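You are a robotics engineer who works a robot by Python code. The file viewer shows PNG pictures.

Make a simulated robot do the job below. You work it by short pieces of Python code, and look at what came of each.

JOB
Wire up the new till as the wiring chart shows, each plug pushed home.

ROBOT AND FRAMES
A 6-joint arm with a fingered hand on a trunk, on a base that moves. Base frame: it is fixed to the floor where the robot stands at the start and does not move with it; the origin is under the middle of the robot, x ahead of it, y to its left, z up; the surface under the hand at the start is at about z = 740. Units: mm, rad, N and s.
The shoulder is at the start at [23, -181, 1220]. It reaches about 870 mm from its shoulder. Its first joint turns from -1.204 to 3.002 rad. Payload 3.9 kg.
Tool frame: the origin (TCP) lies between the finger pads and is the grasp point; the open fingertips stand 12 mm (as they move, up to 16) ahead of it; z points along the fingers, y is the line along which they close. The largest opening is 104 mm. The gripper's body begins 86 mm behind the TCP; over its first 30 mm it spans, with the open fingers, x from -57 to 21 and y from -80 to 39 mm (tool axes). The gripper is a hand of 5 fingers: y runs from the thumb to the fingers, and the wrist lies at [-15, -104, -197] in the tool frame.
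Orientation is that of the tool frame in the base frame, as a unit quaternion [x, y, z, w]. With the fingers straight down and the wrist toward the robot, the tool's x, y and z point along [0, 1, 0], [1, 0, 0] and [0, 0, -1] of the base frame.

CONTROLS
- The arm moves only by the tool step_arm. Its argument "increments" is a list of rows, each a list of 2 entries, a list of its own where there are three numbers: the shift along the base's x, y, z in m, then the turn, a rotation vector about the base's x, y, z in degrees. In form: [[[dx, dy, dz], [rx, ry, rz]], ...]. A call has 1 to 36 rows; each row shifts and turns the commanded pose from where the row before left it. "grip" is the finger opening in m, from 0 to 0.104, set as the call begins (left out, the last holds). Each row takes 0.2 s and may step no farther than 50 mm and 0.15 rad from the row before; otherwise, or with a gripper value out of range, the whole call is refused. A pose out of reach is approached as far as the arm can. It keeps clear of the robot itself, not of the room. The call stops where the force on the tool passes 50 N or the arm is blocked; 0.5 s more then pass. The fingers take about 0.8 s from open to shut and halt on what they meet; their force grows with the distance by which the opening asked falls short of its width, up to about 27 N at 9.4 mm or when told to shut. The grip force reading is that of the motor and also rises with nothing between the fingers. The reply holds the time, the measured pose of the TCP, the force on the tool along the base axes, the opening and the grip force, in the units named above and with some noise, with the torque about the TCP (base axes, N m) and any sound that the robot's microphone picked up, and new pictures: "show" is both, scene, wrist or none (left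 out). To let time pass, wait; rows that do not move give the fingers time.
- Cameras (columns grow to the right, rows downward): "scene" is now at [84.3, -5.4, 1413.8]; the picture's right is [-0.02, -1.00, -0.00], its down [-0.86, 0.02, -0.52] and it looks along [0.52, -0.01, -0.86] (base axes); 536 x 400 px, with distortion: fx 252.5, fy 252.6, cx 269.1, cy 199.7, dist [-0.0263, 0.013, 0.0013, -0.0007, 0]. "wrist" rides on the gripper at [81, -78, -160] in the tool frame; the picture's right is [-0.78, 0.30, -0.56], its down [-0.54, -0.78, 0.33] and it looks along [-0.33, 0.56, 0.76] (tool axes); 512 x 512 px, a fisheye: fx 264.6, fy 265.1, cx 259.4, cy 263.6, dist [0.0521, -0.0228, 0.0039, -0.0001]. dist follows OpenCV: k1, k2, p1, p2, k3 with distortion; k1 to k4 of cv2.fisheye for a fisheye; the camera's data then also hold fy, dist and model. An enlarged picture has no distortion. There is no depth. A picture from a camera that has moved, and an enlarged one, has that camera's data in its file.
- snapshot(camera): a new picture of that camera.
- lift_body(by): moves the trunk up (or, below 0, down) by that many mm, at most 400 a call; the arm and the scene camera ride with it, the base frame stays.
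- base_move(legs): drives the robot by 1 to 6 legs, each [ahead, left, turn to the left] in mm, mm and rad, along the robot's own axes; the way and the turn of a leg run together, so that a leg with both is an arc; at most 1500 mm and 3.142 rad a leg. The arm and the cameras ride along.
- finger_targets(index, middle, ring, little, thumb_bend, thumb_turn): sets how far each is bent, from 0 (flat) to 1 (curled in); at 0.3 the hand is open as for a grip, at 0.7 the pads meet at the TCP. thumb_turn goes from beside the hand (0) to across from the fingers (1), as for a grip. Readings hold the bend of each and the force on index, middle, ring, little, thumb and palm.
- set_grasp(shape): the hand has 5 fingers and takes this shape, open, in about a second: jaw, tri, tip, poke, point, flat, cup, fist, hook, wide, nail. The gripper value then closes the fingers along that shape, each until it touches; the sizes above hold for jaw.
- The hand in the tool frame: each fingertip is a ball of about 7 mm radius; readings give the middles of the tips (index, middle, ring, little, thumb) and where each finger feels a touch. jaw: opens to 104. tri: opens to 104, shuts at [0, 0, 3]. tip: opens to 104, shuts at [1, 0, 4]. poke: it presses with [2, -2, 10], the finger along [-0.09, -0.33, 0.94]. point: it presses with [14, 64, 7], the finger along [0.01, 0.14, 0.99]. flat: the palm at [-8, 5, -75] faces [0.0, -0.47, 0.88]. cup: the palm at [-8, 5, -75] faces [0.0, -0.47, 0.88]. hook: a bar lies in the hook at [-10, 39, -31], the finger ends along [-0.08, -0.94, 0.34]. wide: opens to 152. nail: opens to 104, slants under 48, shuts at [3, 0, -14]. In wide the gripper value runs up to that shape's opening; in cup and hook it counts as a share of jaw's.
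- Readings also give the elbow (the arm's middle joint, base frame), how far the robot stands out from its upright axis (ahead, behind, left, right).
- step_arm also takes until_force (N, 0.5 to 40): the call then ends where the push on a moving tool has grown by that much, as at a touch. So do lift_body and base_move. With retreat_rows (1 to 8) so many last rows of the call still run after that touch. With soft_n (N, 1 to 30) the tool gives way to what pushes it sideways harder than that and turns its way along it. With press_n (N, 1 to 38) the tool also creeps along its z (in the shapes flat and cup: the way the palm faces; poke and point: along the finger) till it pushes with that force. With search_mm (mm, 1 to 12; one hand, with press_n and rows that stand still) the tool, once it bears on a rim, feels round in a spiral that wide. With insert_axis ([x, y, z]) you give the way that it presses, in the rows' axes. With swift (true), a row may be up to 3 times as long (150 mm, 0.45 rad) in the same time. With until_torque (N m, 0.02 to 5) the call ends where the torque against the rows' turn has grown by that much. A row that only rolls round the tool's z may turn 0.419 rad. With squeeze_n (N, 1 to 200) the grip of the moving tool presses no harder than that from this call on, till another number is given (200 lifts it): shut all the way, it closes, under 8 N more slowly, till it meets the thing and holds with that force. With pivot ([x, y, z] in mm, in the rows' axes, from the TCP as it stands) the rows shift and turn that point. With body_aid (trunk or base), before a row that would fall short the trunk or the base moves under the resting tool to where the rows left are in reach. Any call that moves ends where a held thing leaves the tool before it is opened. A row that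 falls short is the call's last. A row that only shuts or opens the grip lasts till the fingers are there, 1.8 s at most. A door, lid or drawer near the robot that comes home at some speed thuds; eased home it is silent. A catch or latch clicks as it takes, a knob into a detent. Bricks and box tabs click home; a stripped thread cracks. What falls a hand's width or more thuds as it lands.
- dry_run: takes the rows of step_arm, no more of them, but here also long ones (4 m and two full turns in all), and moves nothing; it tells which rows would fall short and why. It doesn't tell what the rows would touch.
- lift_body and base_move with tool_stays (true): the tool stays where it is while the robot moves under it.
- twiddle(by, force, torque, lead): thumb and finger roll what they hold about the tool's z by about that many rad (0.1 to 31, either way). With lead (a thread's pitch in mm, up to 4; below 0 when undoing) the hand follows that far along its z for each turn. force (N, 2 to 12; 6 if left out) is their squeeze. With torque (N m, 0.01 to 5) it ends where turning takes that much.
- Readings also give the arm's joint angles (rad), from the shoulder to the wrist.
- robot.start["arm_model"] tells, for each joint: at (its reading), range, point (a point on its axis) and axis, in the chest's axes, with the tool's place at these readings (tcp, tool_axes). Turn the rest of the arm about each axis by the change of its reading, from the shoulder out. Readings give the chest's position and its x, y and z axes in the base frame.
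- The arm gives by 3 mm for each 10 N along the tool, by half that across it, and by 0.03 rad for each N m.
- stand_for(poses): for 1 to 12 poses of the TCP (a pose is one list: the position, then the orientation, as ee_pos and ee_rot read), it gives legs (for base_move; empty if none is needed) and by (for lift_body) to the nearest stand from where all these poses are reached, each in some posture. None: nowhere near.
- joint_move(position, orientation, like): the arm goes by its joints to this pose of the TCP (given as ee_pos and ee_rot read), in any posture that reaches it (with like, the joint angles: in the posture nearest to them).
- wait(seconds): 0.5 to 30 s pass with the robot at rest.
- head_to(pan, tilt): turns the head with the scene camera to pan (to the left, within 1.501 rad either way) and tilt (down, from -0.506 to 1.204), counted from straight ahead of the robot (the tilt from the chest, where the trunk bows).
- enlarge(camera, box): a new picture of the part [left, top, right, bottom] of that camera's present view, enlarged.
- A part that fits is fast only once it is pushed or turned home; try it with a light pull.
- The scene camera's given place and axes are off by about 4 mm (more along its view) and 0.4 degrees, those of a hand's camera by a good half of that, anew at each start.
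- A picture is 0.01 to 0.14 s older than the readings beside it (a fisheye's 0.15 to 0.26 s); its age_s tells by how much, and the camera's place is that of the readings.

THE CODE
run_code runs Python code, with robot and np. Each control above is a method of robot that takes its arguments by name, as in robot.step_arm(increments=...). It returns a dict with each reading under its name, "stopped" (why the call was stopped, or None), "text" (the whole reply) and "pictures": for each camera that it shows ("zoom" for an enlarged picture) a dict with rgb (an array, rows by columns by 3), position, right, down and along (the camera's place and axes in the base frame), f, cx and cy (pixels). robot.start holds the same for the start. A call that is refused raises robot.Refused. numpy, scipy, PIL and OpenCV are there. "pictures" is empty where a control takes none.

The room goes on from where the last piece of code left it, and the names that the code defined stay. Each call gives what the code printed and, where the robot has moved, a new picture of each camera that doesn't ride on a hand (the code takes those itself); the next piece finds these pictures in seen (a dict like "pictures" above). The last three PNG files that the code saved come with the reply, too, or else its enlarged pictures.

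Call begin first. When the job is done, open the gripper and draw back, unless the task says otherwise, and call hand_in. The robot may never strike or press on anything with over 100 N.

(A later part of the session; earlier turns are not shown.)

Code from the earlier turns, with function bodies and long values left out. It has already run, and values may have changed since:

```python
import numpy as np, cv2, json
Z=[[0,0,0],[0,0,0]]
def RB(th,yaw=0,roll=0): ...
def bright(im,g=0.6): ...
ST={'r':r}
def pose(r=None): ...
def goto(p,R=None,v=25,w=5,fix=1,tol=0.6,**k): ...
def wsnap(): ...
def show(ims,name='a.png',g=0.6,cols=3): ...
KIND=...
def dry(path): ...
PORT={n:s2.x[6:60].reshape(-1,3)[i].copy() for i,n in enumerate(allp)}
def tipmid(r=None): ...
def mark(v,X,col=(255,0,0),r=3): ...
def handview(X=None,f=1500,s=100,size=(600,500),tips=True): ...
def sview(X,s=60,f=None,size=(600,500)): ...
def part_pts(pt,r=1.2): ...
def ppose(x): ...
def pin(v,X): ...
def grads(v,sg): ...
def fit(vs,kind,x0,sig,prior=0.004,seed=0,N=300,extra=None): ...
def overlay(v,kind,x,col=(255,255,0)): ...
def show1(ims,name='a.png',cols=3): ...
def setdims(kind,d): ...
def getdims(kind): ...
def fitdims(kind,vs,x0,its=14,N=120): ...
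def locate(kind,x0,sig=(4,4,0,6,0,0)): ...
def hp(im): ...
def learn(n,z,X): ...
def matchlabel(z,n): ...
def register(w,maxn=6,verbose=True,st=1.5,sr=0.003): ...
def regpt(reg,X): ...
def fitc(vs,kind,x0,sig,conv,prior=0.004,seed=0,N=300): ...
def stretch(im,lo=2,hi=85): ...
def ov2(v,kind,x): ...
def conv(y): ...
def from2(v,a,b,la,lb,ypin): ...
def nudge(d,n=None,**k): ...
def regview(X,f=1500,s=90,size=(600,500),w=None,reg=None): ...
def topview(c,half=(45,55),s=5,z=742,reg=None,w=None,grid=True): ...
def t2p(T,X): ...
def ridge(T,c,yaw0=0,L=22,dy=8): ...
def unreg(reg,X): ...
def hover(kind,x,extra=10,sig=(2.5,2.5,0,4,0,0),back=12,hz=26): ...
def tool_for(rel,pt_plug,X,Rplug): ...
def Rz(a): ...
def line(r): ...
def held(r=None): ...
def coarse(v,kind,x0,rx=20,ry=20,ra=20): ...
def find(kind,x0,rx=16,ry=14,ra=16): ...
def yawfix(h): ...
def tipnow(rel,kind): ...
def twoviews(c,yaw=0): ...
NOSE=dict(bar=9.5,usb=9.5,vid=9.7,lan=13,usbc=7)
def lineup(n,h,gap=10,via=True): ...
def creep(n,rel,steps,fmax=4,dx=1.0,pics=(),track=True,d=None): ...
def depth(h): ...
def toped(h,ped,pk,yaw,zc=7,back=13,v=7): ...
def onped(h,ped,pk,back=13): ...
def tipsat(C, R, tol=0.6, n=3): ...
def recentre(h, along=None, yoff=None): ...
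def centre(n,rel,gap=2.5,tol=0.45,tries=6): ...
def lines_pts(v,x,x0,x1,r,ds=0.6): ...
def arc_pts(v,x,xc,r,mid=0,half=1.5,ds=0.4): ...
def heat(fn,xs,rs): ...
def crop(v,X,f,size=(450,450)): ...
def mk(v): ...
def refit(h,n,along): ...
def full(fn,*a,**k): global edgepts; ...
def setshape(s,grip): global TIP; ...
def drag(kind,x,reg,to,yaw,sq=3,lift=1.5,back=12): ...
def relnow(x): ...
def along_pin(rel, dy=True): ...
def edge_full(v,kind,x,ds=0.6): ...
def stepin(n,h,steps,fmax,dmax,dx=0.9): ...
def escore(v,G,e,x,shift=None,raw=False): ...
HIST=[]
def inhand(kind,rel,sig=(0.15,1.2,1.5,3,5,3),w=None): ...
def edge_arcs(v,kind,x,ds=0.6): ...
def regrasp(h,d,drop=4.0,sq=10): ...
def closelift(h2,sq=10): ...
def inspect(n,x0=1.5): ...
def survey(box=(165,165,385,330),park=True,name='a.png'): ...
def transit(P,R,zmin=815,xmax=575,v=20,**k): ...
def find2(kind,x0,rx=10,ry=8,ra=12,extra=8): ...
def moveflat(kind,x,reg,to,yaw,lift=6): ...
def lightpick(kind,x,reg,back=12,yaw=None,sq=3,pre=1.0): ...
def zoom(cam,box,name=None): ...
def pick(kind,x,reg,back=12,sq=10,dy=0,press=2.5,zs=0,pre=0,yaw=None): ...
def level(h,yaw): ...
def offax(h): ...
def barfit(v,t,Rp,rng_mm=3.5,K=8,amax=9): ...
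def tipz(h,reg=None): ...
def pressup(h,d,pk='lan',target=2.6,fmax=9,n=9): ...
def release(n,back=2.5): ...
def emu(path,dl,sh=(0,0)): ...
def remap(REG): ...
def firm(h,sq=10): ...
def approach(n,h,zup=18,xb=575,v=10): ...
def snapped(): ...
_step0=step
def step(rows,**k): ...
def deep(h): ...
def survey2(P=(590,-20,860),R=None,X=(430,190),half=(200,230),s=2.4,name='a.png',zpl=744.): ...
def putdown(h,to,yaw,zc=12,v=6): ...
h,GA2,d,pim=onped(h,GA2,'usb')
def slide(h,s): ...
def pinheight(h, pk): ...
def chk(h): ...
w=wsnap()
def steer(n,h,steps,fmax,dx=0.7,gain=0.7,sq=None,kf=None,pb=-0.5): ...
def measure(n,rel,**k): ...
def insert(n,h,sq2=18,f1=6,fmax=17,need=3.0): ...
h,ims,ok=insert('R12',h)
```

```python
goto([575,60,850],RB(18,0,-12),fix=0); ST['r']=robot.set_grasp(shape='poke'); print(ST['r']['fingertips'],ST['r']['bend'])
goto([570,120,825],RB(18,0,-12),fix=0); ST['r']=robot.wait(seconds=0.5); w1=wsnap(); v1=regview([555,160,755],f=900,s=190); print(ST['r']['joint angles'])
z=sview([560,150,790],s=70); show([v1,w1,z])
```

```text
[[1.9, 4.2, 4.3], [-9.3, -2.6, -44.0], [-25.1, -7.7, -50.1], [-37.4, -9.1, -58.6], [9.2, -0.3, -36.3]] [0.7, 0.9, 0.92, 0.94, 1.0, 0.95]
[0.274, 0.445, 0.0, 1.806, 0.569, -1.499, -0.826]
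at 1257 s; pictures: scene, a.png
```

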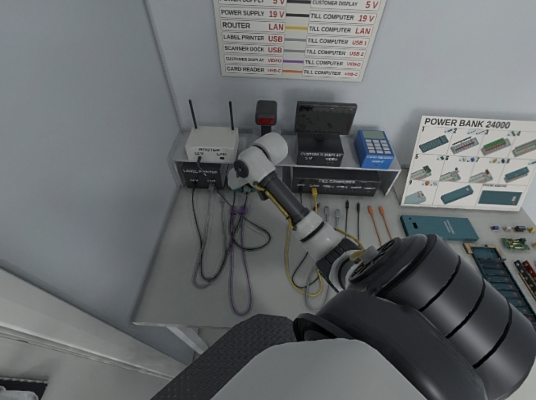

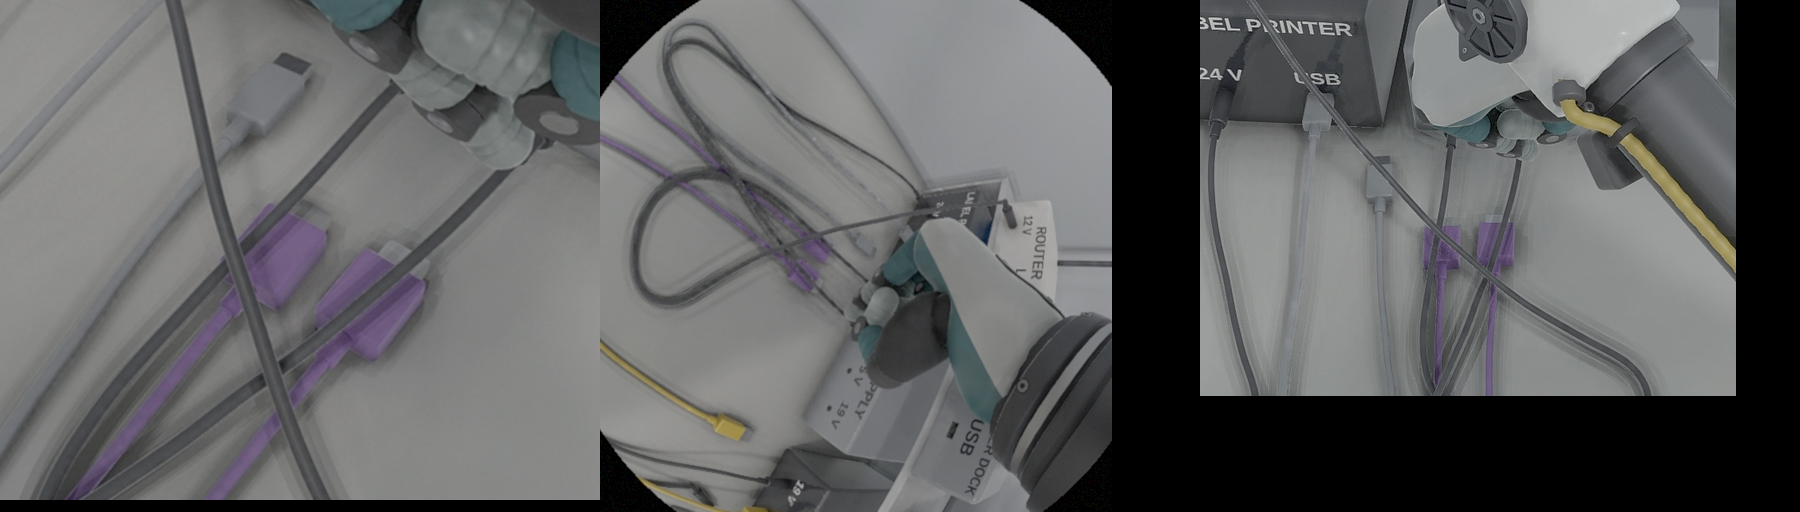

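```python
PK=np.array([1.9,4.2,4.3])
def pokeat(P,R,v=10,**k): return goto(np.array(P,float)-R@PK,R,v=v,fix=0,**k)
def push(P0,P1,R,z=749.5,above=26,fmax=4):
    pokeat([P0[0],P0[1],z+above],R,v=15); r=pokeat([P0[0],P0[1],z+8],R,v=5,until_force=3); print(' at',pose()[0]+pose()[1]@PK,r['stopped'])
    r=step([[[0,0,-0.001],[0,0,0]]]*14,until_force=2); r=nudge([0,0,1.2]); q=pose()[0]+pose()[1]@PK; print(' down',q)
    a=regview(q,f=1100,s=150)
    if q[2]>z+3: r=nudge([0,0,above]); return [a]
    r=pokeat([P1[0],P1[1],q[2]],R,v=3,until_force=fmax); ST['r']=robot.wait(seconds=0.5); q=pose()[0]+pose()[1]@PK; print(' pushed',q,r['stopped'],ST['r']['mean force']); b=regview(q,f=1100,s=150)
    u=(np.array(P0)-P1)/np.linalg.norm(np.array(P0)-P1); nudge([u[0]*14,u[1]*14,2]); nudge([u[0]*14,u[1]*14,above]); ST['r']=robot.wait(seconds=0.5)
    return [a,b,regview([q[0],q[1],748],f=900,s=180)]
RP=RB(20,0,-10)
ims=push((555,153),(555,104),RP); show(ims)
```

```text
at [554.41 154.43 755.86] None
 down [555.48 155.24 757.46]
at 1263 s; pictures: scene, a.png
```

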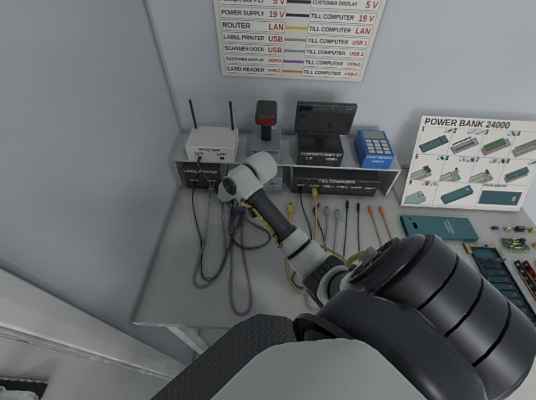

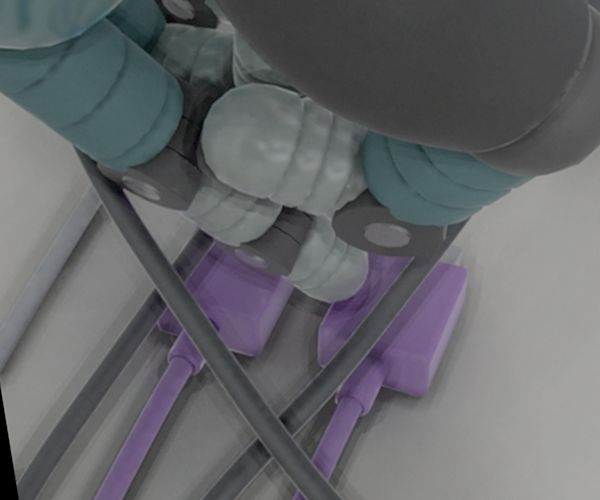

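```python
def pk(): return pose()[0]+pose()[1]@PK
def push(P0,P1,R,z=749.5,above=26,fmax=4):
    u=(np.array(P1,float)-P0)/np.linalg.norm(np.array(P1,float)-P0)
    pokeat([P0[0],P0[1],z+above],R,v=15); r=pokeat([P0[0],P0[1],z+10],R,v=5,until_force=3)
    for i in range(3):
        r=step([[[0,0,-0.001],[0,0,0]]]*14,until_force=2); r=nudge([0,0,1.3]); q=pk(); print(' down',q)
        if q[2]<z+2.5: break
        r=step([[[u[0]*0.0015,u[1]*0.0015,0],[0,0,0]]]*4+[Z],until_force=3)
    a=regview(q,f=1100,s=150)
    if q[2]>z+3: r=nudge([0,0,above]); return [a]
    r=pokeat([P1[0],P1[1],q[2]],R,v=3,until_force=fmax); ST['r']=robot.wait(seconds=0.5); q=pk(); print(' pushed',q,r['stopped'],ST['r']['mean force']); b=regview(q,f=1100,s=150)
    nudge([-u[0]*12,-u[1]*12,3]); nudge([-u[0]*8,-u[1]*8,above]); ST['r']=robot.wait(seconds=0.5)
    return [a,b,regview([q[0],q[1],748],f=900,s=180)]
RP=RB(20,0,5)
ims=push((555,151.5),(555,104),RP); show(ims)
```

```text
down [556.22 152.08 756.17]
 down [556.02 146.88 757.07]
 down [556.52 139.98 755.67]
at 1279 s; pictures: scene, a.png
```

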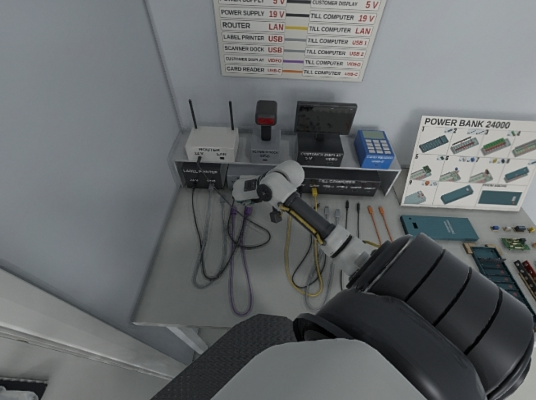

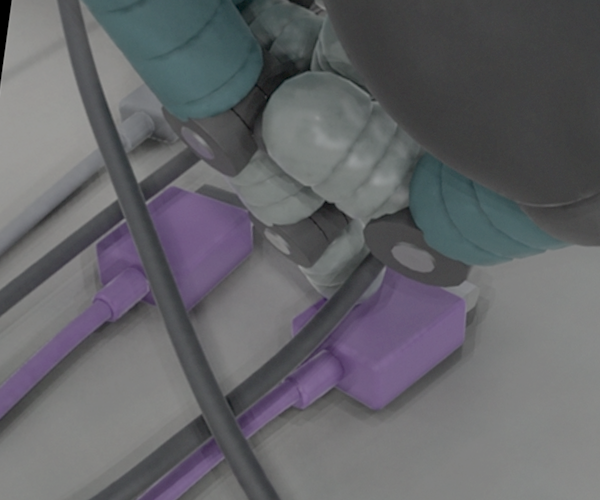

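```python
ims=push((555,148.5),(555,103),RP); show(ims)
```

```text
down [555.06 146.61 747.91]
 pushed [555.19 105.22 748.12] None [-0.3, 0.14, -0.08]
at 1292 s; pictures: scene, a.png
```

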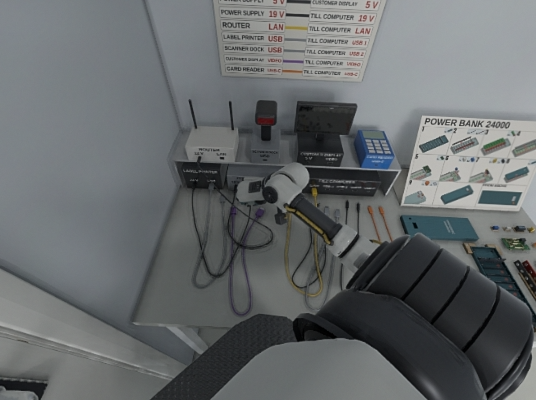

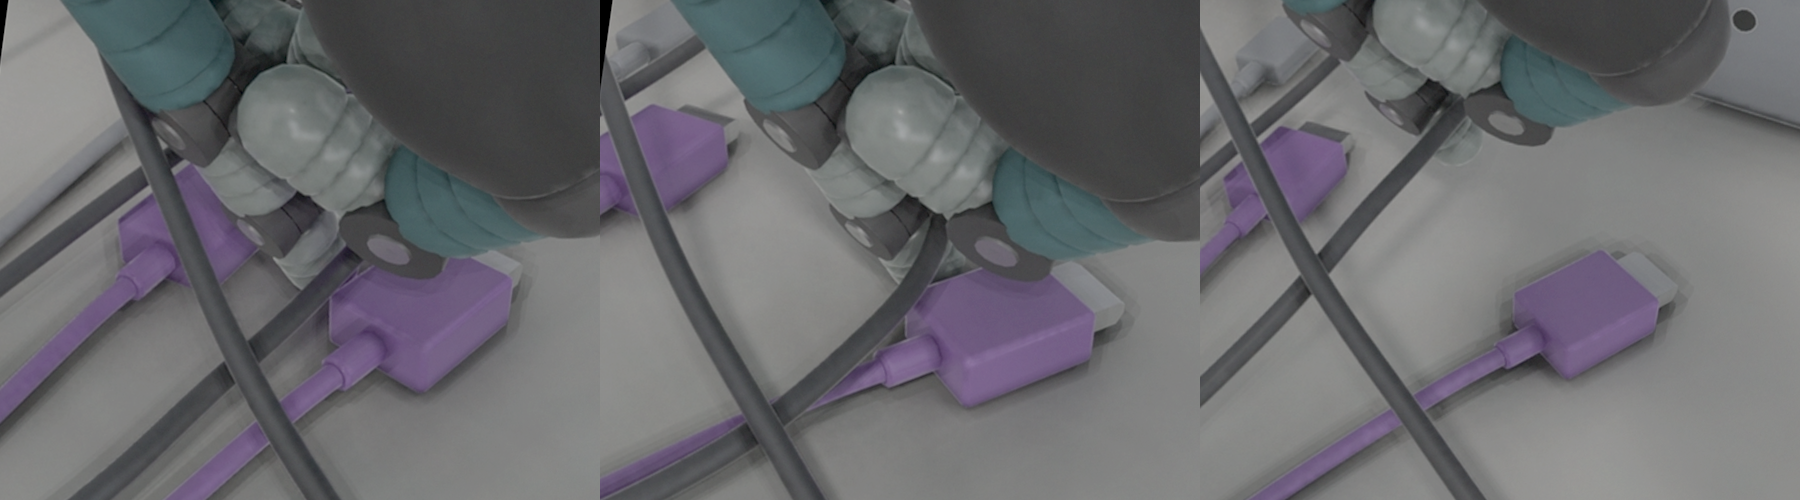

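```python
print(pk()); pokeat([555,128,750],RP,v=5,until_force=3); pokeat([555,148,751],RP,v=4,until_force=3); a=regview(pk(),f=1100,s=150); pokeat([555,150,785],RP,v=6); ST['r']=robot.wait(seconds=0.5); b=regview([555,135,748],f=800,s=200); show([a,b])
```

```text
[555.91 124.12 776.22]
at 1297 s; pictures: scene, a.png
```

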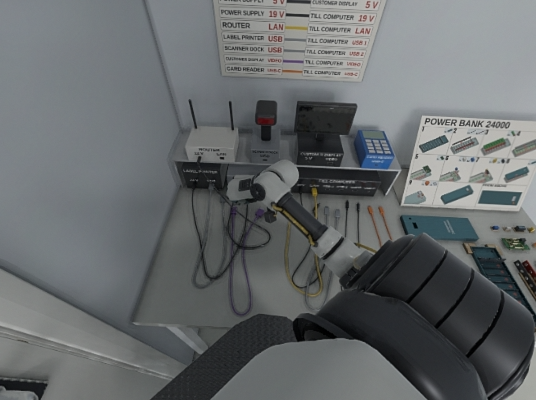

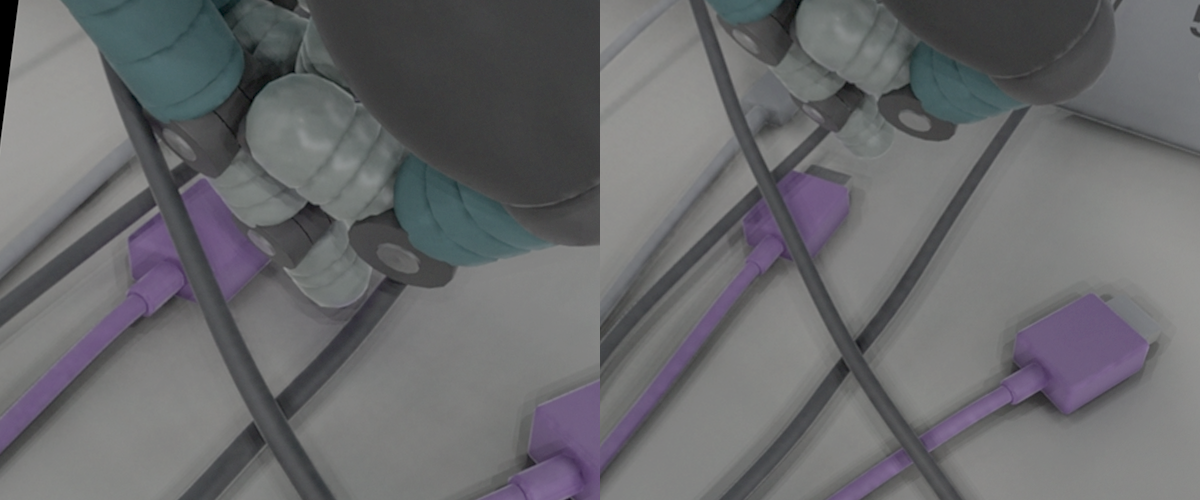

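```python
def push(P0,P1,R,z=749.5,above=32,fmax=4,back=None):
    P0=np.array(P0,float); P1=np.array(P1,float); u=(P1-P0)/np.linalg.norm(P1-P0)
    pokeat([P0[0],P0[1],z+above],R,v=12); r=pokeat([P0[0],P0[1],z+8],R,v=5,until_force=3)
    r=step([[[0,0,-0.001],[0,0,0]]]*14,until_force=2); r=nudge([0,0,1.3]); q=pk(); print(' down',q)
    if q[2]>z+2.5: a=regview(q,f=1100,s=150); r=nudge([0,0,above]); return [a],False
    r=pokeat([P1[0],P1[1],q[2]],R,v=4,until_force=fmax); ST['r']=robot.wait(seconds=0.5); q=pk(); print(' pushed',q,r['stopped'],ST['r']['mean force']); b=regview(q,f=1100,s=150)
    B=P0 if back is None else P1-u*back
    pokeat([B[0],B[1],q[2]+1],R,v=6); pokeat([B[0],B[1],z+above],R,v=8); ST['r']=robot.wait(seconds=0.5)
    return [b,regview([q[0],q[1],748],f=800,s=200)],True
ims,ok=push((553,110),(550,38),RP,back=10); show(ims)
im2,ok=push((552,192),(552,152),RP); show(ims+im2,cols=2)
```

```text
down [552.82 111.   748.4 ]
 pushed [551.22  37.6  748.6 ] None [0.37, -0.11, 0.06]
 down [551.92 191.2  748.5 ]
 pushed [551.53 153.29 746.89] None [0.11, 0.36, 0.3]
at 1326 s; pictures: scene, a.png
```

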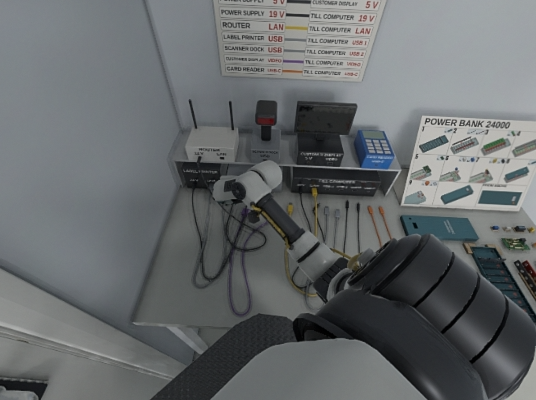

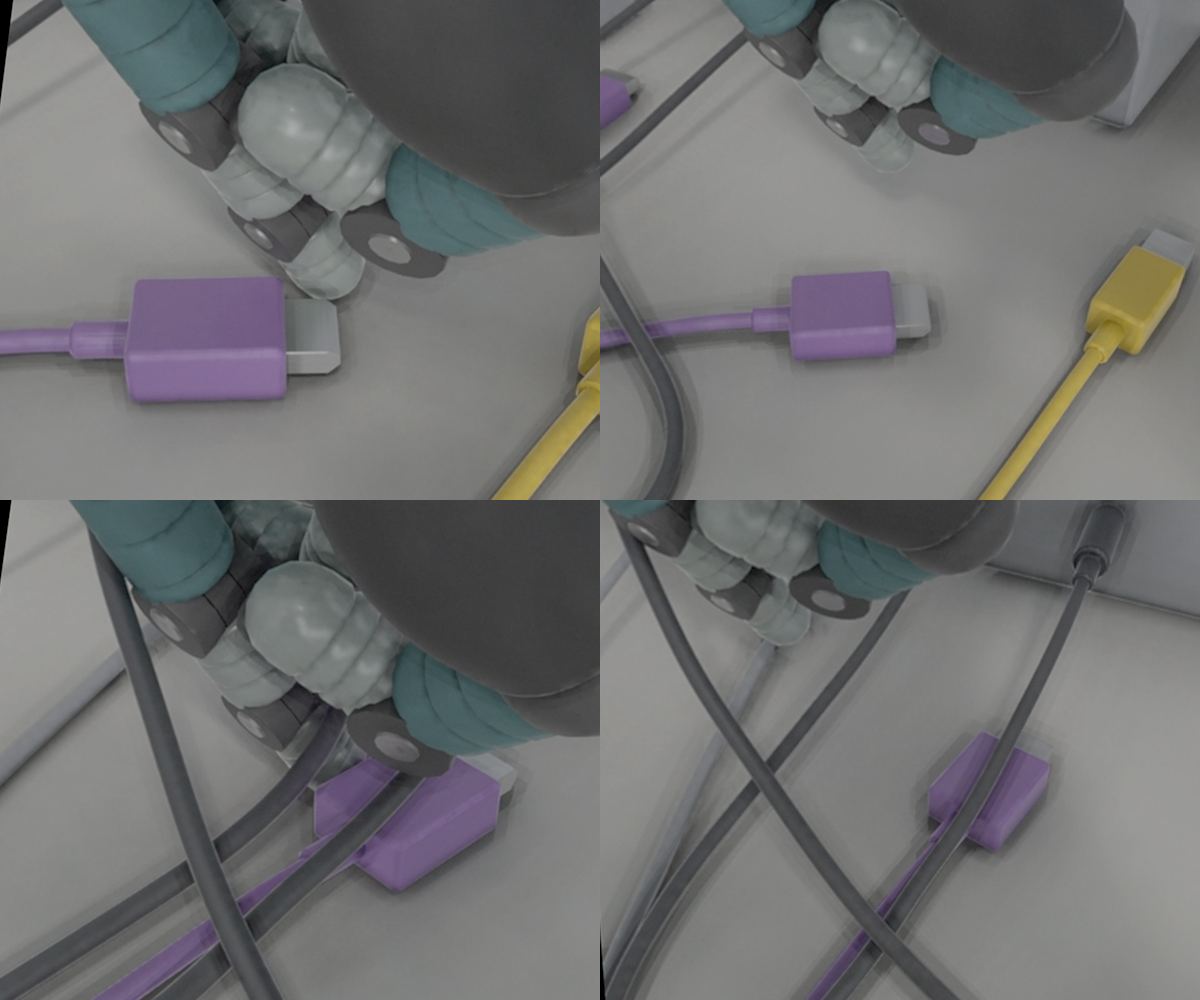

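```python
ims,ok=push((550,154),(548,103),RP); 
pokeat([575,175,790],RP,v=8); pokeat([590,222,785],RP,v=6,until_force=2); ST['r']=robot.wait(seconds=0.5); print(pk(),ST['r']['mean force']); v1=regview([590,213,748],f=900,s=180); x,sc=fit([v1],'usb',GA2,[3,3,0,5,0,0]); print(x,sc)
show1([bright(i['rgb']) for i in ims]+[ov2(v1,'usb',x),bright(sview([580,220,820],s=80)['rgb'])],cols=2)
```

```text
down [551.43 152.3  748.9 ]
 pushed [548.75 102.9  748.6 ] None [0.18, 0.18, -0.16]
[588.27 223.2  784.9 ] [0.04, -0.05, -0.32]
[615.75 215.28 743.94   9.79  -0.     0.  ] 0.4691009094247483
at 1345 s; pictures: scene, a.png
```

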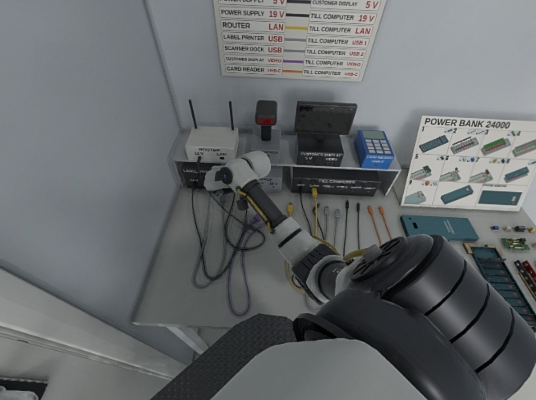

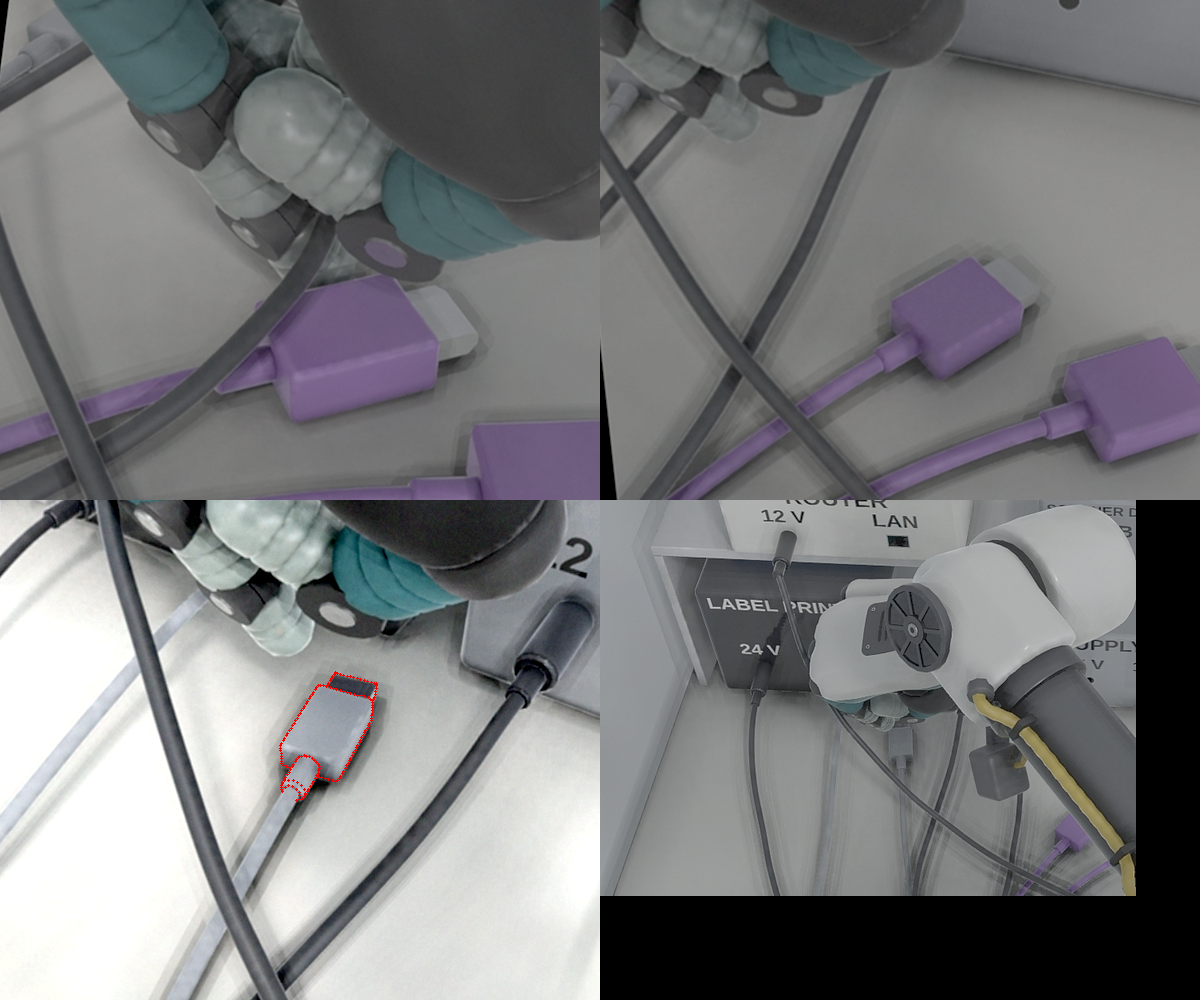

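```python
ims,ok=push((595,230),(592,160),RP,above=34,back=42); x,sc=coarse(ims[-1],'usb',[612,142,744,-8,0,0],12,12,16); print(x,sc); show1([bright(ims[0]['rgb']),ov2(ims[-1],'usb',x)])
```

```text
down [595.91 229.3  747.3 ]
 pushed [593.38 162.28 747.28] None [-1.22, 0.28, -0.11]
[622.45 138.34 744.    -9.68   0.     0.  ] 0.4863089748738918
at 1360 s; pictures: scene, a.png
```

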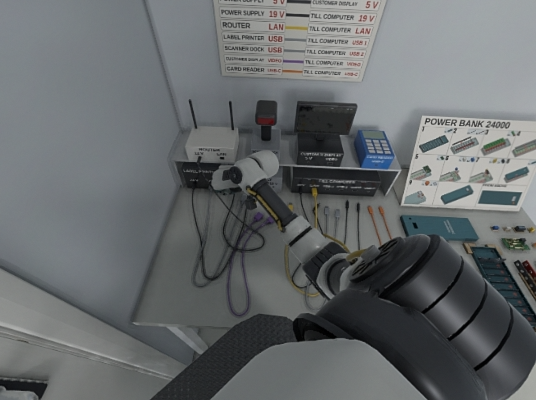

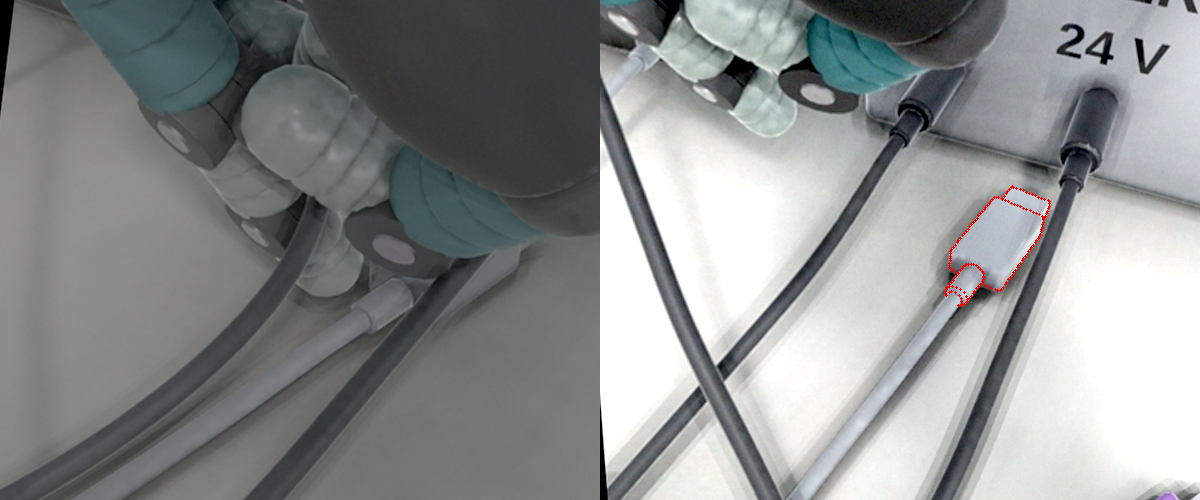

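```python
ims,ok=push((594,157),(591,114),RP,above=36); 
pokeat([590,110,800],RP,v=10); ST['r']=robot.wait(seconds=0.5); v1=regview([570,80,748],f=750,s=220); x,sc=coarse(v1,'usb',[618,90,744,-18,0,0],12,12,16); print(x,sc); GA2=x; show1([bright(ims[0]['rgb']),ov2(v1,'usb',x)],'b.png'); survey2(P=(590,-20,880),X=(430,130),half=(230,230),s=2.3)
```

```text
down [593.82 157.51 748.51]
 pushed [589.98 114.38 749.88] None [0.66, 1.82, -0.12]
[617.78  88.66 744.   -21.23   0.     0.  ] 0.38449719792822895
at 1378 s; pictures: scene, b.png, a.png
```

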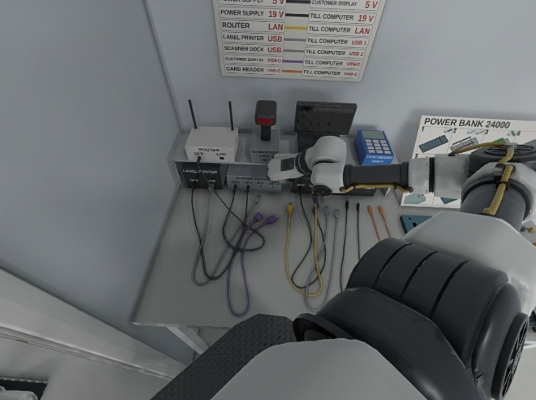

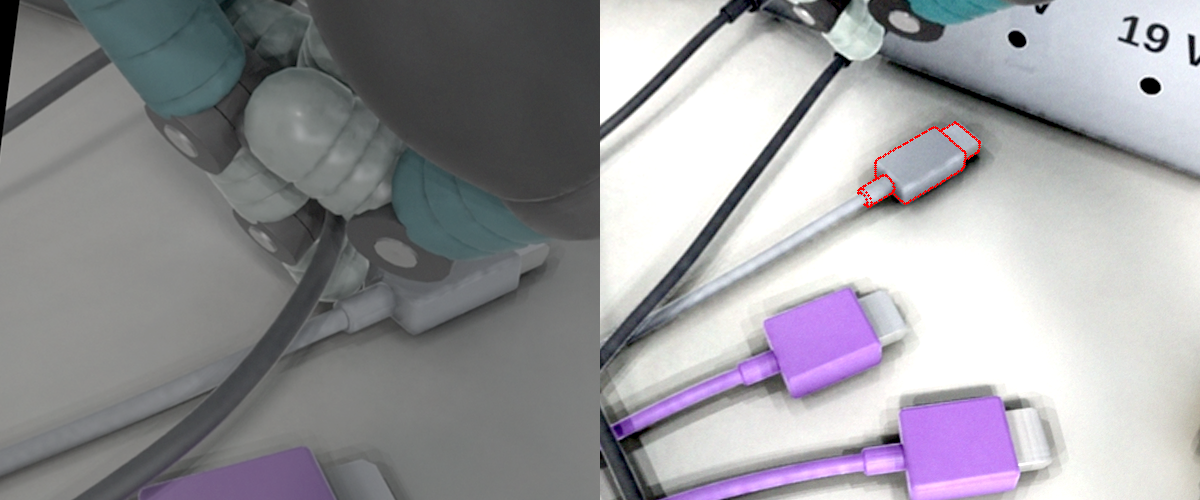

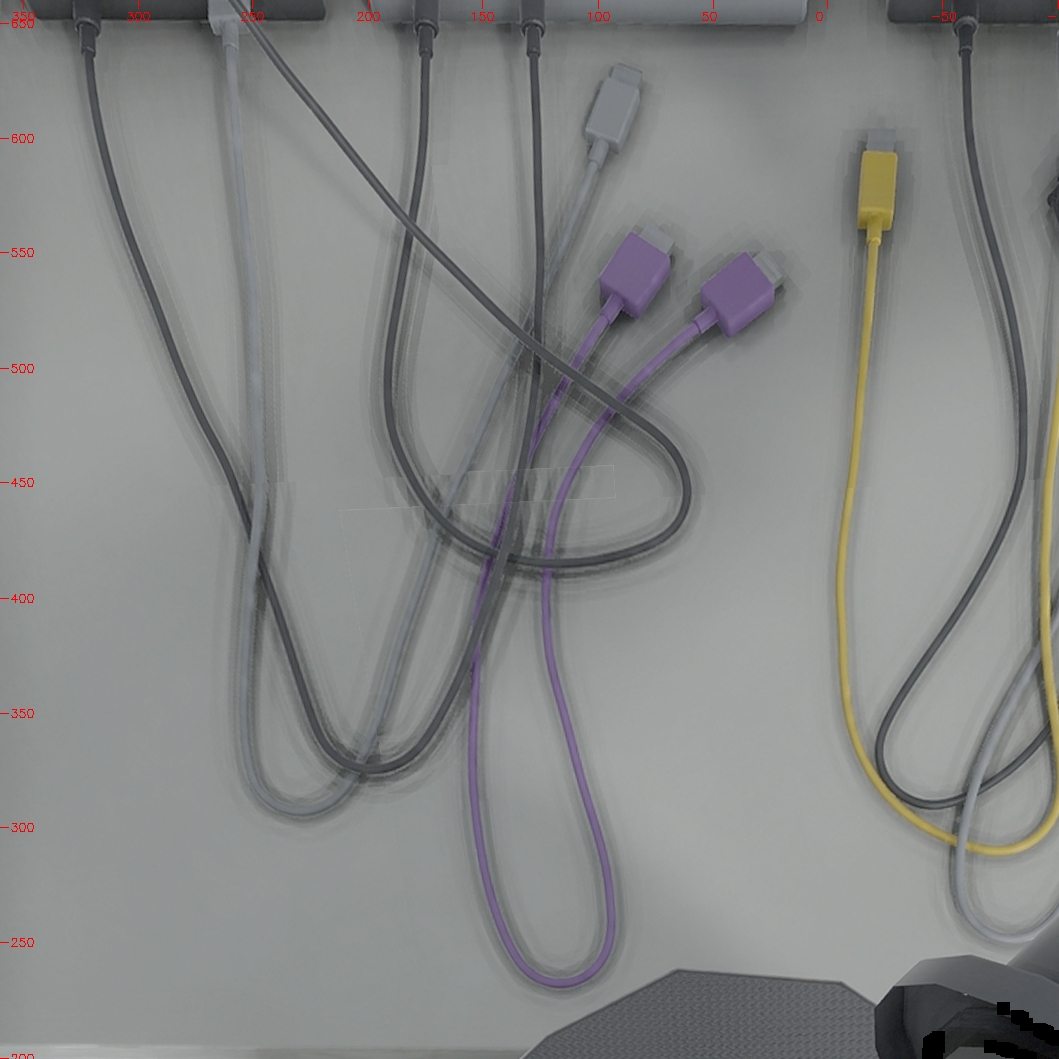

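```python
goto([575,70,850],RB(40,0,0),fix=0); setshape('tip',25)
OLDP={n:PORT[n].copy() for n in PORT}
r=robot.base_move(legs=[[0,0,-0.34]]); ST['r']=r; print(r['stopped'],r['robot x, y, heading'],r['ee_pos'],r['stands out'],r['joint angles']); ST['r']=robot.head_to(pan=-0.42,tilt=0.85)
REG=[]
for P in ([585,20,808],[585,-100,808],[585,-190,808]):
    goto(P,RB(45,0,0),fix=0); ST['r']=robot.wait(seconds=0.6); w=wsnap(); reg=register(w,st=4,sr=0.005); REG.append(reg); print([ (n,np.round(regpt(reg,PORT[n])-PORT[n],1).tolist()) for n in('P5','TU1','TUSBC')])
show([w])
```

```text
stopped in leg 1: the robot was blocked (no touch is felt); the commanded pose is now the measured one [-32.9, 45.4, 0.74] [576.5, 61.4, 851.9] [492.0, 325.0, 284.0, 499.0] [-0.206, 0.798, 0.0, 2.063, 0.51, -0.787, -0.621]
 reg D5:0.09 D5*:0.01 T19*:0.03 TLAN*:0.09 P19:0.04 P19*:0.08 P5:0.04 P24*:0.03 [0.11 0.11 0.  ] [0.23 0.68 0.98]
[('P5', [0.0, 0.9, 0.8]), ('TU1', [0.1, 0.9, 0.3]), ('TUSBC', [0.1, 0.9, 0.1])]
 reg DVID:0.04 TLAN*:0.04 TU1:0.06 TU1*:0.06 P19:0.03 P5:0.05 P5*:0.13 P24*:0.05 [-0.02  0.05 -0.01] [ 1.14 -0.47  0.3 ]
[('P5', [1.1, -0.6, 0.0]), ('TU1', [1.0, -0.6, 0.1]), ('TUSBC', [1.0, -0.6, 0.1])]
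 reg TLAN*:0.08 TU1:0.08 TU1*:0.04 P19:0.05 P5:0.07 P5*:0.14 P24*:0.08 P12*:0.16 [ 0.05 -0.05  0.  ] [-0.06 -0.52 -0.16]
[('P5', [0.0, -0.4, 0.2]), ('TU1', [0.0, -0.4, 0.0]), ('TUSBC', [0.0, -0.4, -0.1])]
at 1390 s; pictures: scene, a.png
```

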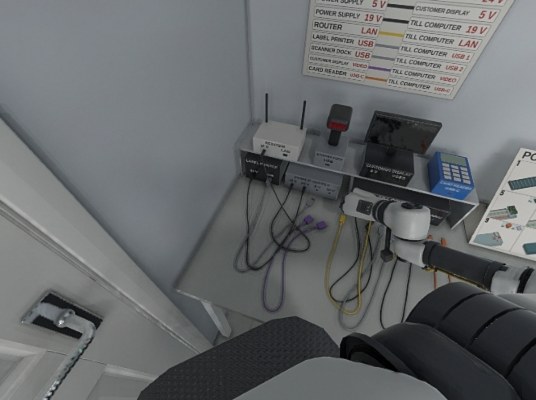

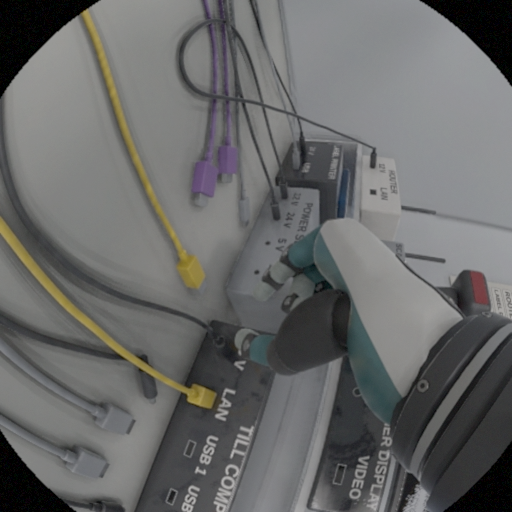

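```python
print(r['text'][:1500]); print(ST['r']['ee_pos'])
goto([570,40,850],RB(40,0,0),fix=0)
r=robot.base_move(legs=[[-25,0,0]]); ST['r']=r; print(r['stopped'],r['robot x, y, heading'],r['ee_pos'],r['stands out'],r['time_s'])
```

```text
time_s: 1384.0
ee_pos: [576.5, 61.4, 851.9]
ee_rot: [0.005, 0.939, -0.003, 0.343]
wrist_force: [0.6, 0.3, 0.1]
wrist_torque: [-0.02, 0.0, 0.01]
finger_gap: 23.6
gripper_force: 0.1
shape: tip
bend: [0.59, 0.93, 0.95, 0.96, 0.61, 1.0]
finger forces: [0.0, 0.0, 0.1, 0.1, 0.0, 0.0]
fingertips: [[-0.3, 19.9, 4.0], [-8.0, -2.6, -46.9], [-24.9, -7.4, -54.5], [-36.7, -7.9, -61.2], [0.0, -20.4, 2.5]]
joint angles: [-0.206, 0.798, 0.0, 2.063, 0.51, -0.787, -0.621]
elbow: [245.3, -267.8, 988.7]
the trunk leant on something, up to 26 N
trunk travel left (down, up): [-325.0, 132.0]
robot x, y, heading: [-32.9, 45.4, 0.74]
stands out: [492.0, 325.0, 284.0, 499.0]
chest position: [-40.8, 31.1, 1220.7]
chest axes: [[0.7401, 0.6709, -0.0472], [-0.6715, 0.741, 0.0029], [0.0369, 0.0295, 0.9989]]
head pan, tilt: [-0.719, 0.852]
stops so far: 2
stopped in leg 1: the robot was blocked (no touch is felt); the commanded pose is now the measured one
[585.4, -36.5, 805.5]
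None [-49.8, 32.1, 0.736] [550.8, 22.7, 850.0] [471.0, 319.0, 284.0, 535.0] 1392.4
at 1392 s; pictures: scene
```

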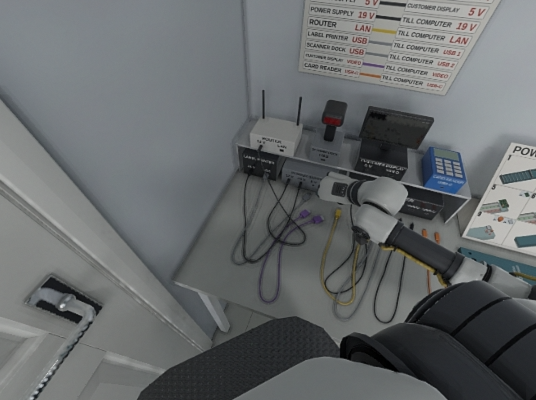

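```python
STD=set(l.split(':')[0] for l in robot.start['text'].split('\n'))|{'mean force','touch','stops so far'}
def odd(r): return [l for l in r['text'].split('\n') if l.split(':')[0] not in STD and l.strip()]
print(odd(r)); ST['r']=robot.wait(seconds=0.5); print(odd(ST['r']))
r=robot.base_move(legs=[[0,0,-0.32]]); ST['r']=r; print(odd(r),r['robot x, y, heading'],r['ee_pos'],r['stands out'])
r1=robot.head_to(pan=1.2,tilt=1.2); ST['r']=robot.head_to(pan=-0.42,tilt=0.85); show([r1['pictures']['scene']])
def step(rows,**k):
    r=_step0(rows,**k)
    for l in odd(r):
        if 'heard' in l or 'lean' in l or 'struck' in l or 'touched' in l or 'bump' in l: print('   >>',l)
        if 'heard' in l and ('snap' in l or 'click' in l): ST['snap']=True
    return r
```

```text
[]
[]
[] [-46.7, 26.4, 0.423] [520.9, -162.0, 849.9] [471.0, 314.0, 284.0, 535.0]
at 1398 s; pictures: scene, a.png
```

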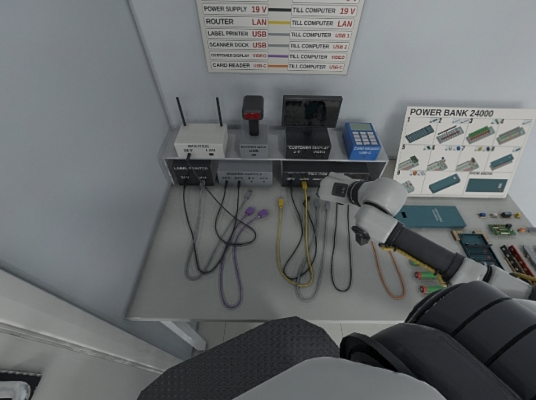

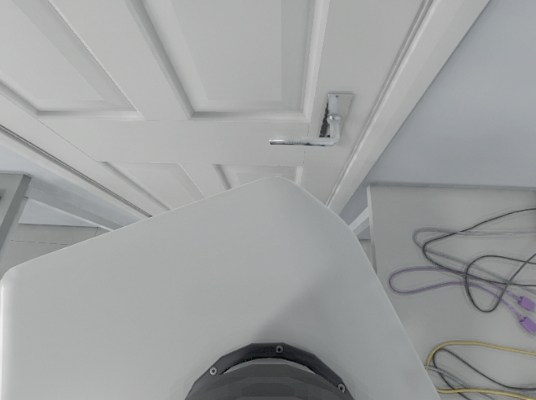

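```python
def realign(Ps,show_=('P5','TU1','TUSBC')):
    for it in range(2):
        REG=[]
        for P in Ps:
            goto(P,RB(45,0,0),fix=0); ST['r']=robot.wait(seconds=0.6); w=wsnap(); reg=register(w,st=4,sr=0.005); REG.append(reg)
        old=PORT['T19'].copy(); remap(REG); Ps=Ps[::-1]
        if np.linalg.norm(PORT['T19']-old)<2.5: break
realign([[585,-170,808],[585,-80,808],[585,20,808]])
survey2(P=(560,-320,850),R=RB(30,-10),X=(430,-80),half=(270,230),s=2.2)
```

```text
reg TVID:0.07 TVID*:0.03 TUSBC:0.06 TUSBC*:0.05 TU2:0.07 TU2*:0.11 TU1:0.09 TU1*:0.08 T19*:0.06 P19:0.11 P19*:0.11 [ 0.11 -0.14 -0.2 ] [-0.58 -1.89 -0.19]
 reg DVID:0.07 TU1:0.02 TU1*:0.07 TU2:0.03 TU2*:0.07 TLAN*:0.07 T19*:0.07 P19:0.11 P19*:0.09 [ 0.09  0.06 -0.15] [-0.08 -2.67  0.1 ]
 reg D5:0.07 D5*:0.03 T19*:0.03 TLAN*:0.11 P19:0.02 P19*:0.11 P5:0.05 P24*:0.01 [ 0.01  0.11 -0.17] [-0.66 -2.77  1.26]
{'L24': [-1.0, 3.1, 0.0], 'P19': [-0.2, 3.0, 0.0], 'TUSBC': [0.9, 3.0, 0.0]}
 reg D5:0.11 D5*:0.02 T19*:0.03 TLAN*:0.13 P19:0.06 P19*:0.05 P5:0.02 P24*:0.05 [ 0.01  0.19 -0.05] [0.63 0.34 0.68]
 reg TU1:0.02 TU1*:0.08 TU2:0.06 TU2*:0.03 T19*:0.05 P19:0.10 P19*:0.06 P5:0.08 P5*:0.10 P24*:0.05 [ 0.08 -0.22 -0.05] [-0.78  0.42 -1.07]
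 reg TVID*:0.12 TUSBC:0.07 TUSBC*:0.05 TU2:0.09 TU2*:0.09 TU1:0.09 TU1*:0.04 T19*:0.09 P19:0.11 P19*:0.10 [ 0.03 -0.16 -0.07] [-0.83  0.77 -0.92]
{'L24': [-0.2, -0.4, 0.0], 'P19': [0.0, -0.4, 0.0], 'TUSBC': [0.3, -0.4, 0.0]}
at 1412 s; pictures: scene, a.png
```

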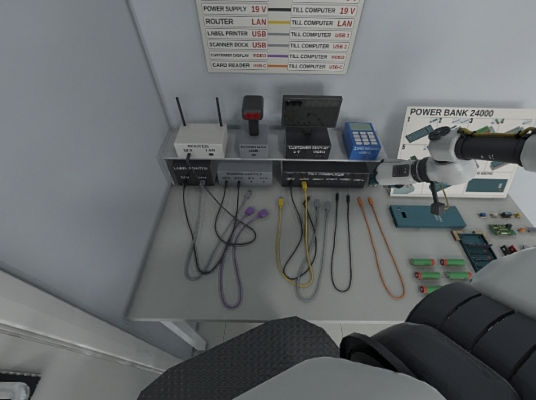

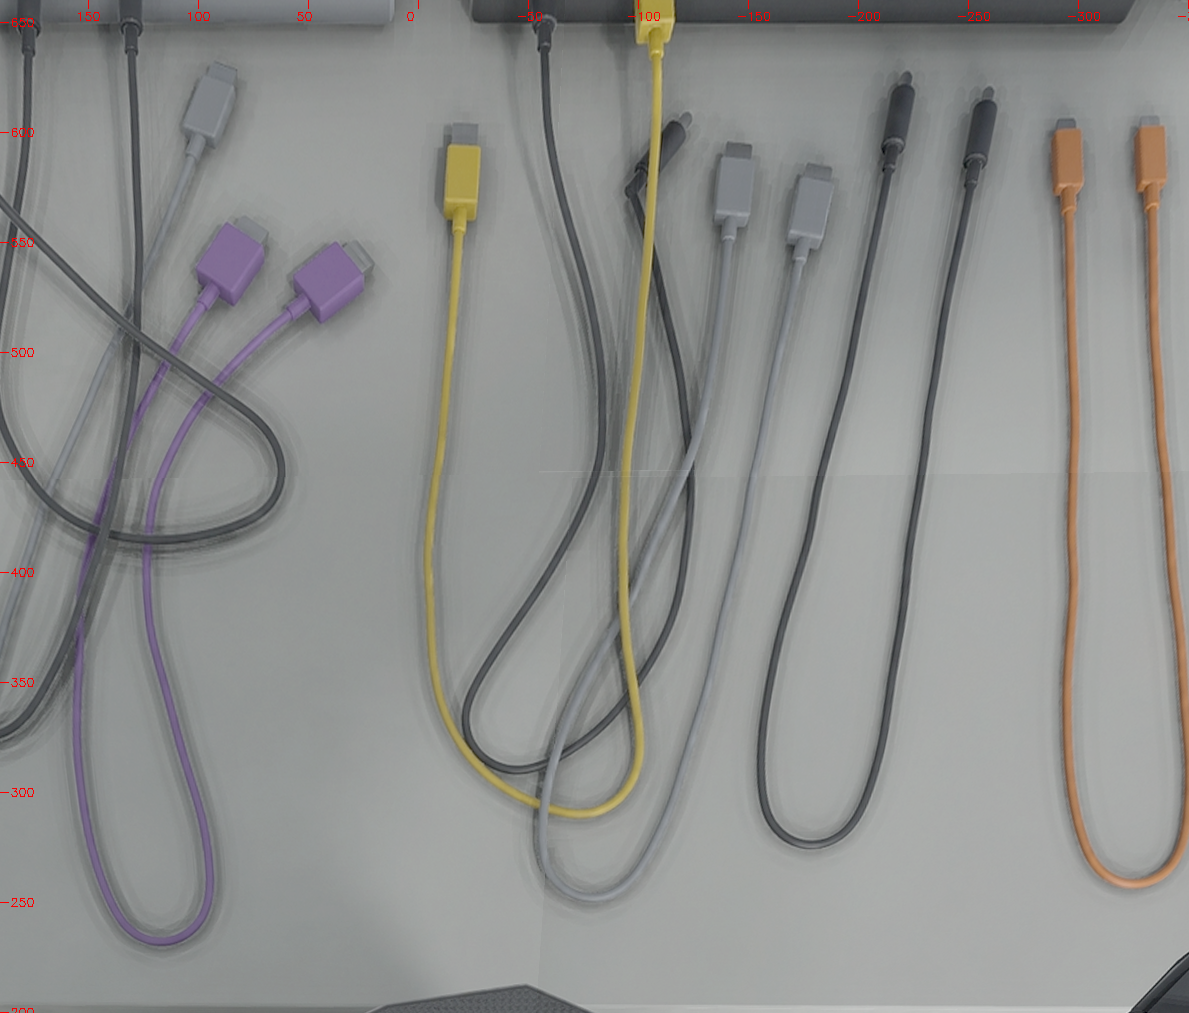

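```python
print(dry([([572,-145,800],RB(28,-6)),([572,-145,750],RB(50,-6,4)),([512,-142,752],RB(50,-6,4)),([512,-142,800],RB(28,-6,0))])[:200])
print(dry([([572,-145,800],RB(28,-6)),([533,38,800],RB(28,-45)),([533,38,750],RB(50,-45,4)),([541,82,750],RB(50,-33,4)),([590,10,752],RB(50,-30,4))])[:300])
x,v,ims=find2('usb',[585,-145,-6]); show1(ims)
GB1=moveflat('usb',x,v['reg'],(528,-146),-4,lift=5)
setshape('tip',20); goto([585,-135,800],RB(30,-10),fix=0); ST['r']=robot.wait(seconds=0.5); v1=regview([580,-120,748],f=900,s=180); C2,sc=full(coarse,v1,'bar',[600,-118,745.4,-38,0,0],8,8,12); print(C2,sc); show1(ims+[full(ov2,v1,'bar',C2)])
```

```text
every row is in reach
fingertips at the last pose, as now bent (base frame): [[512.0, -123.0, 798.0], [493.0, -144.0, 847.0], [503.0, -149.0, 863.0], [510.0, -151.0, 873.0], [507.0, -163.0, 799.0]]
would fall short: row 2, 3, 4, 5 (row 2: the arm would meet the robot's body; short by 23.0 mm and 0.087 rad; another posture of the arm reaches the last pose; with body_aid the robot looks for a place from which the rows are in reach)
fingertips at the last pose, as now bent (base frame): [[599.0, 
 find [ 581.22 -145.75  744.     -5.98   -0.      0.  ] 0.58 [ 0.06 -1.17  0.31]
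 find2 [ 581.08 -145.79  744.09   -6.05   -0.      0.  ] 0.57
 down z 751.8 F [0.22, -0.62, 3.29] shut z 749.9 11.7 [4.1, 0.1, 0.1, 0.0, 5.5, 0.0] [-0.25, -0.78, 2.51] 
 moved, held True
[ 596.36 -116.94  745.4   -29.26   -0.     -0.  ] 0.37163771682701346
at 1436 s; pictures: scene, a.png
```

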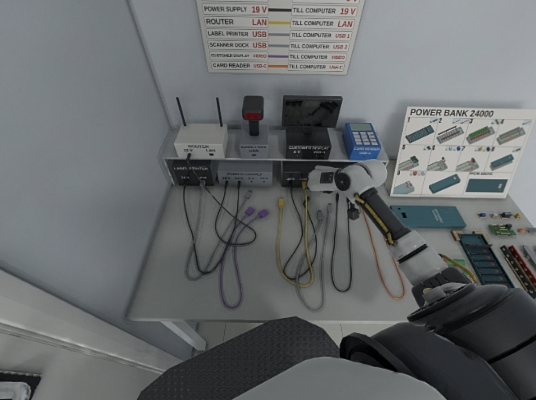

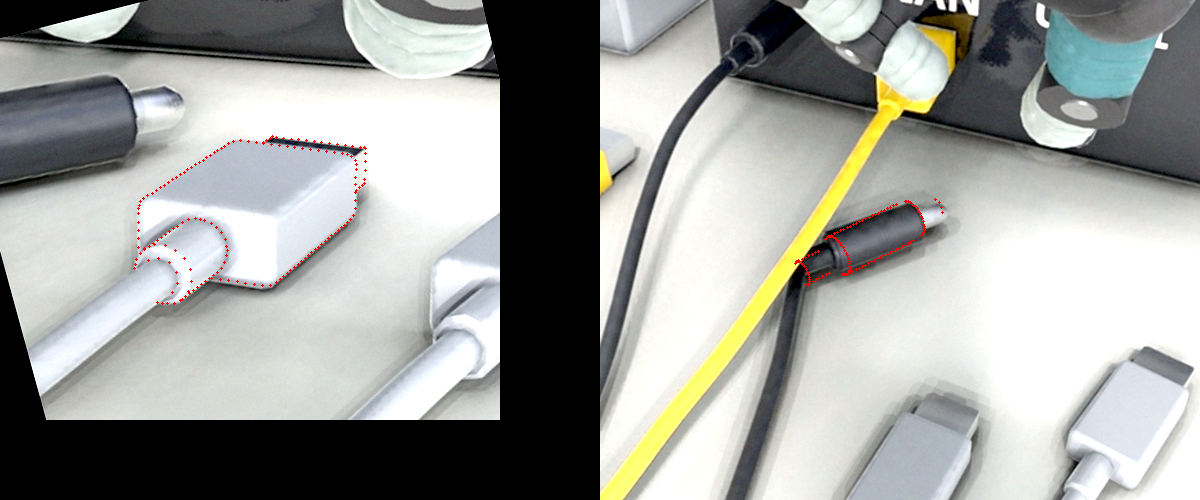

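```python
goto([575,-90,800],RB(20,0,5),fix=0); ST['r']=robot.set_grasp(shape='poke')
ims,ok=push((580,-84),(580,-124),RP); x,sc=full(coarse,ims[-1],'bar',[597,-137,745.4,-5,0,0],10,10,32); print(x,sc); C2=x; show1([bright(ims[0]['rgb']),full(ov2,ims[-1],'bar',x)])
```

```text
down [579.38 -83.72 747.48]
 pushed [ 580.39 -124.61  747.29] None [-0.4, 1.19, -0.04]
[ 608.85 -145.7   745.4    -4.99   -0.      0.  ] 0.6624627037906823
at 1453 s; pictures: scene, a.png
```

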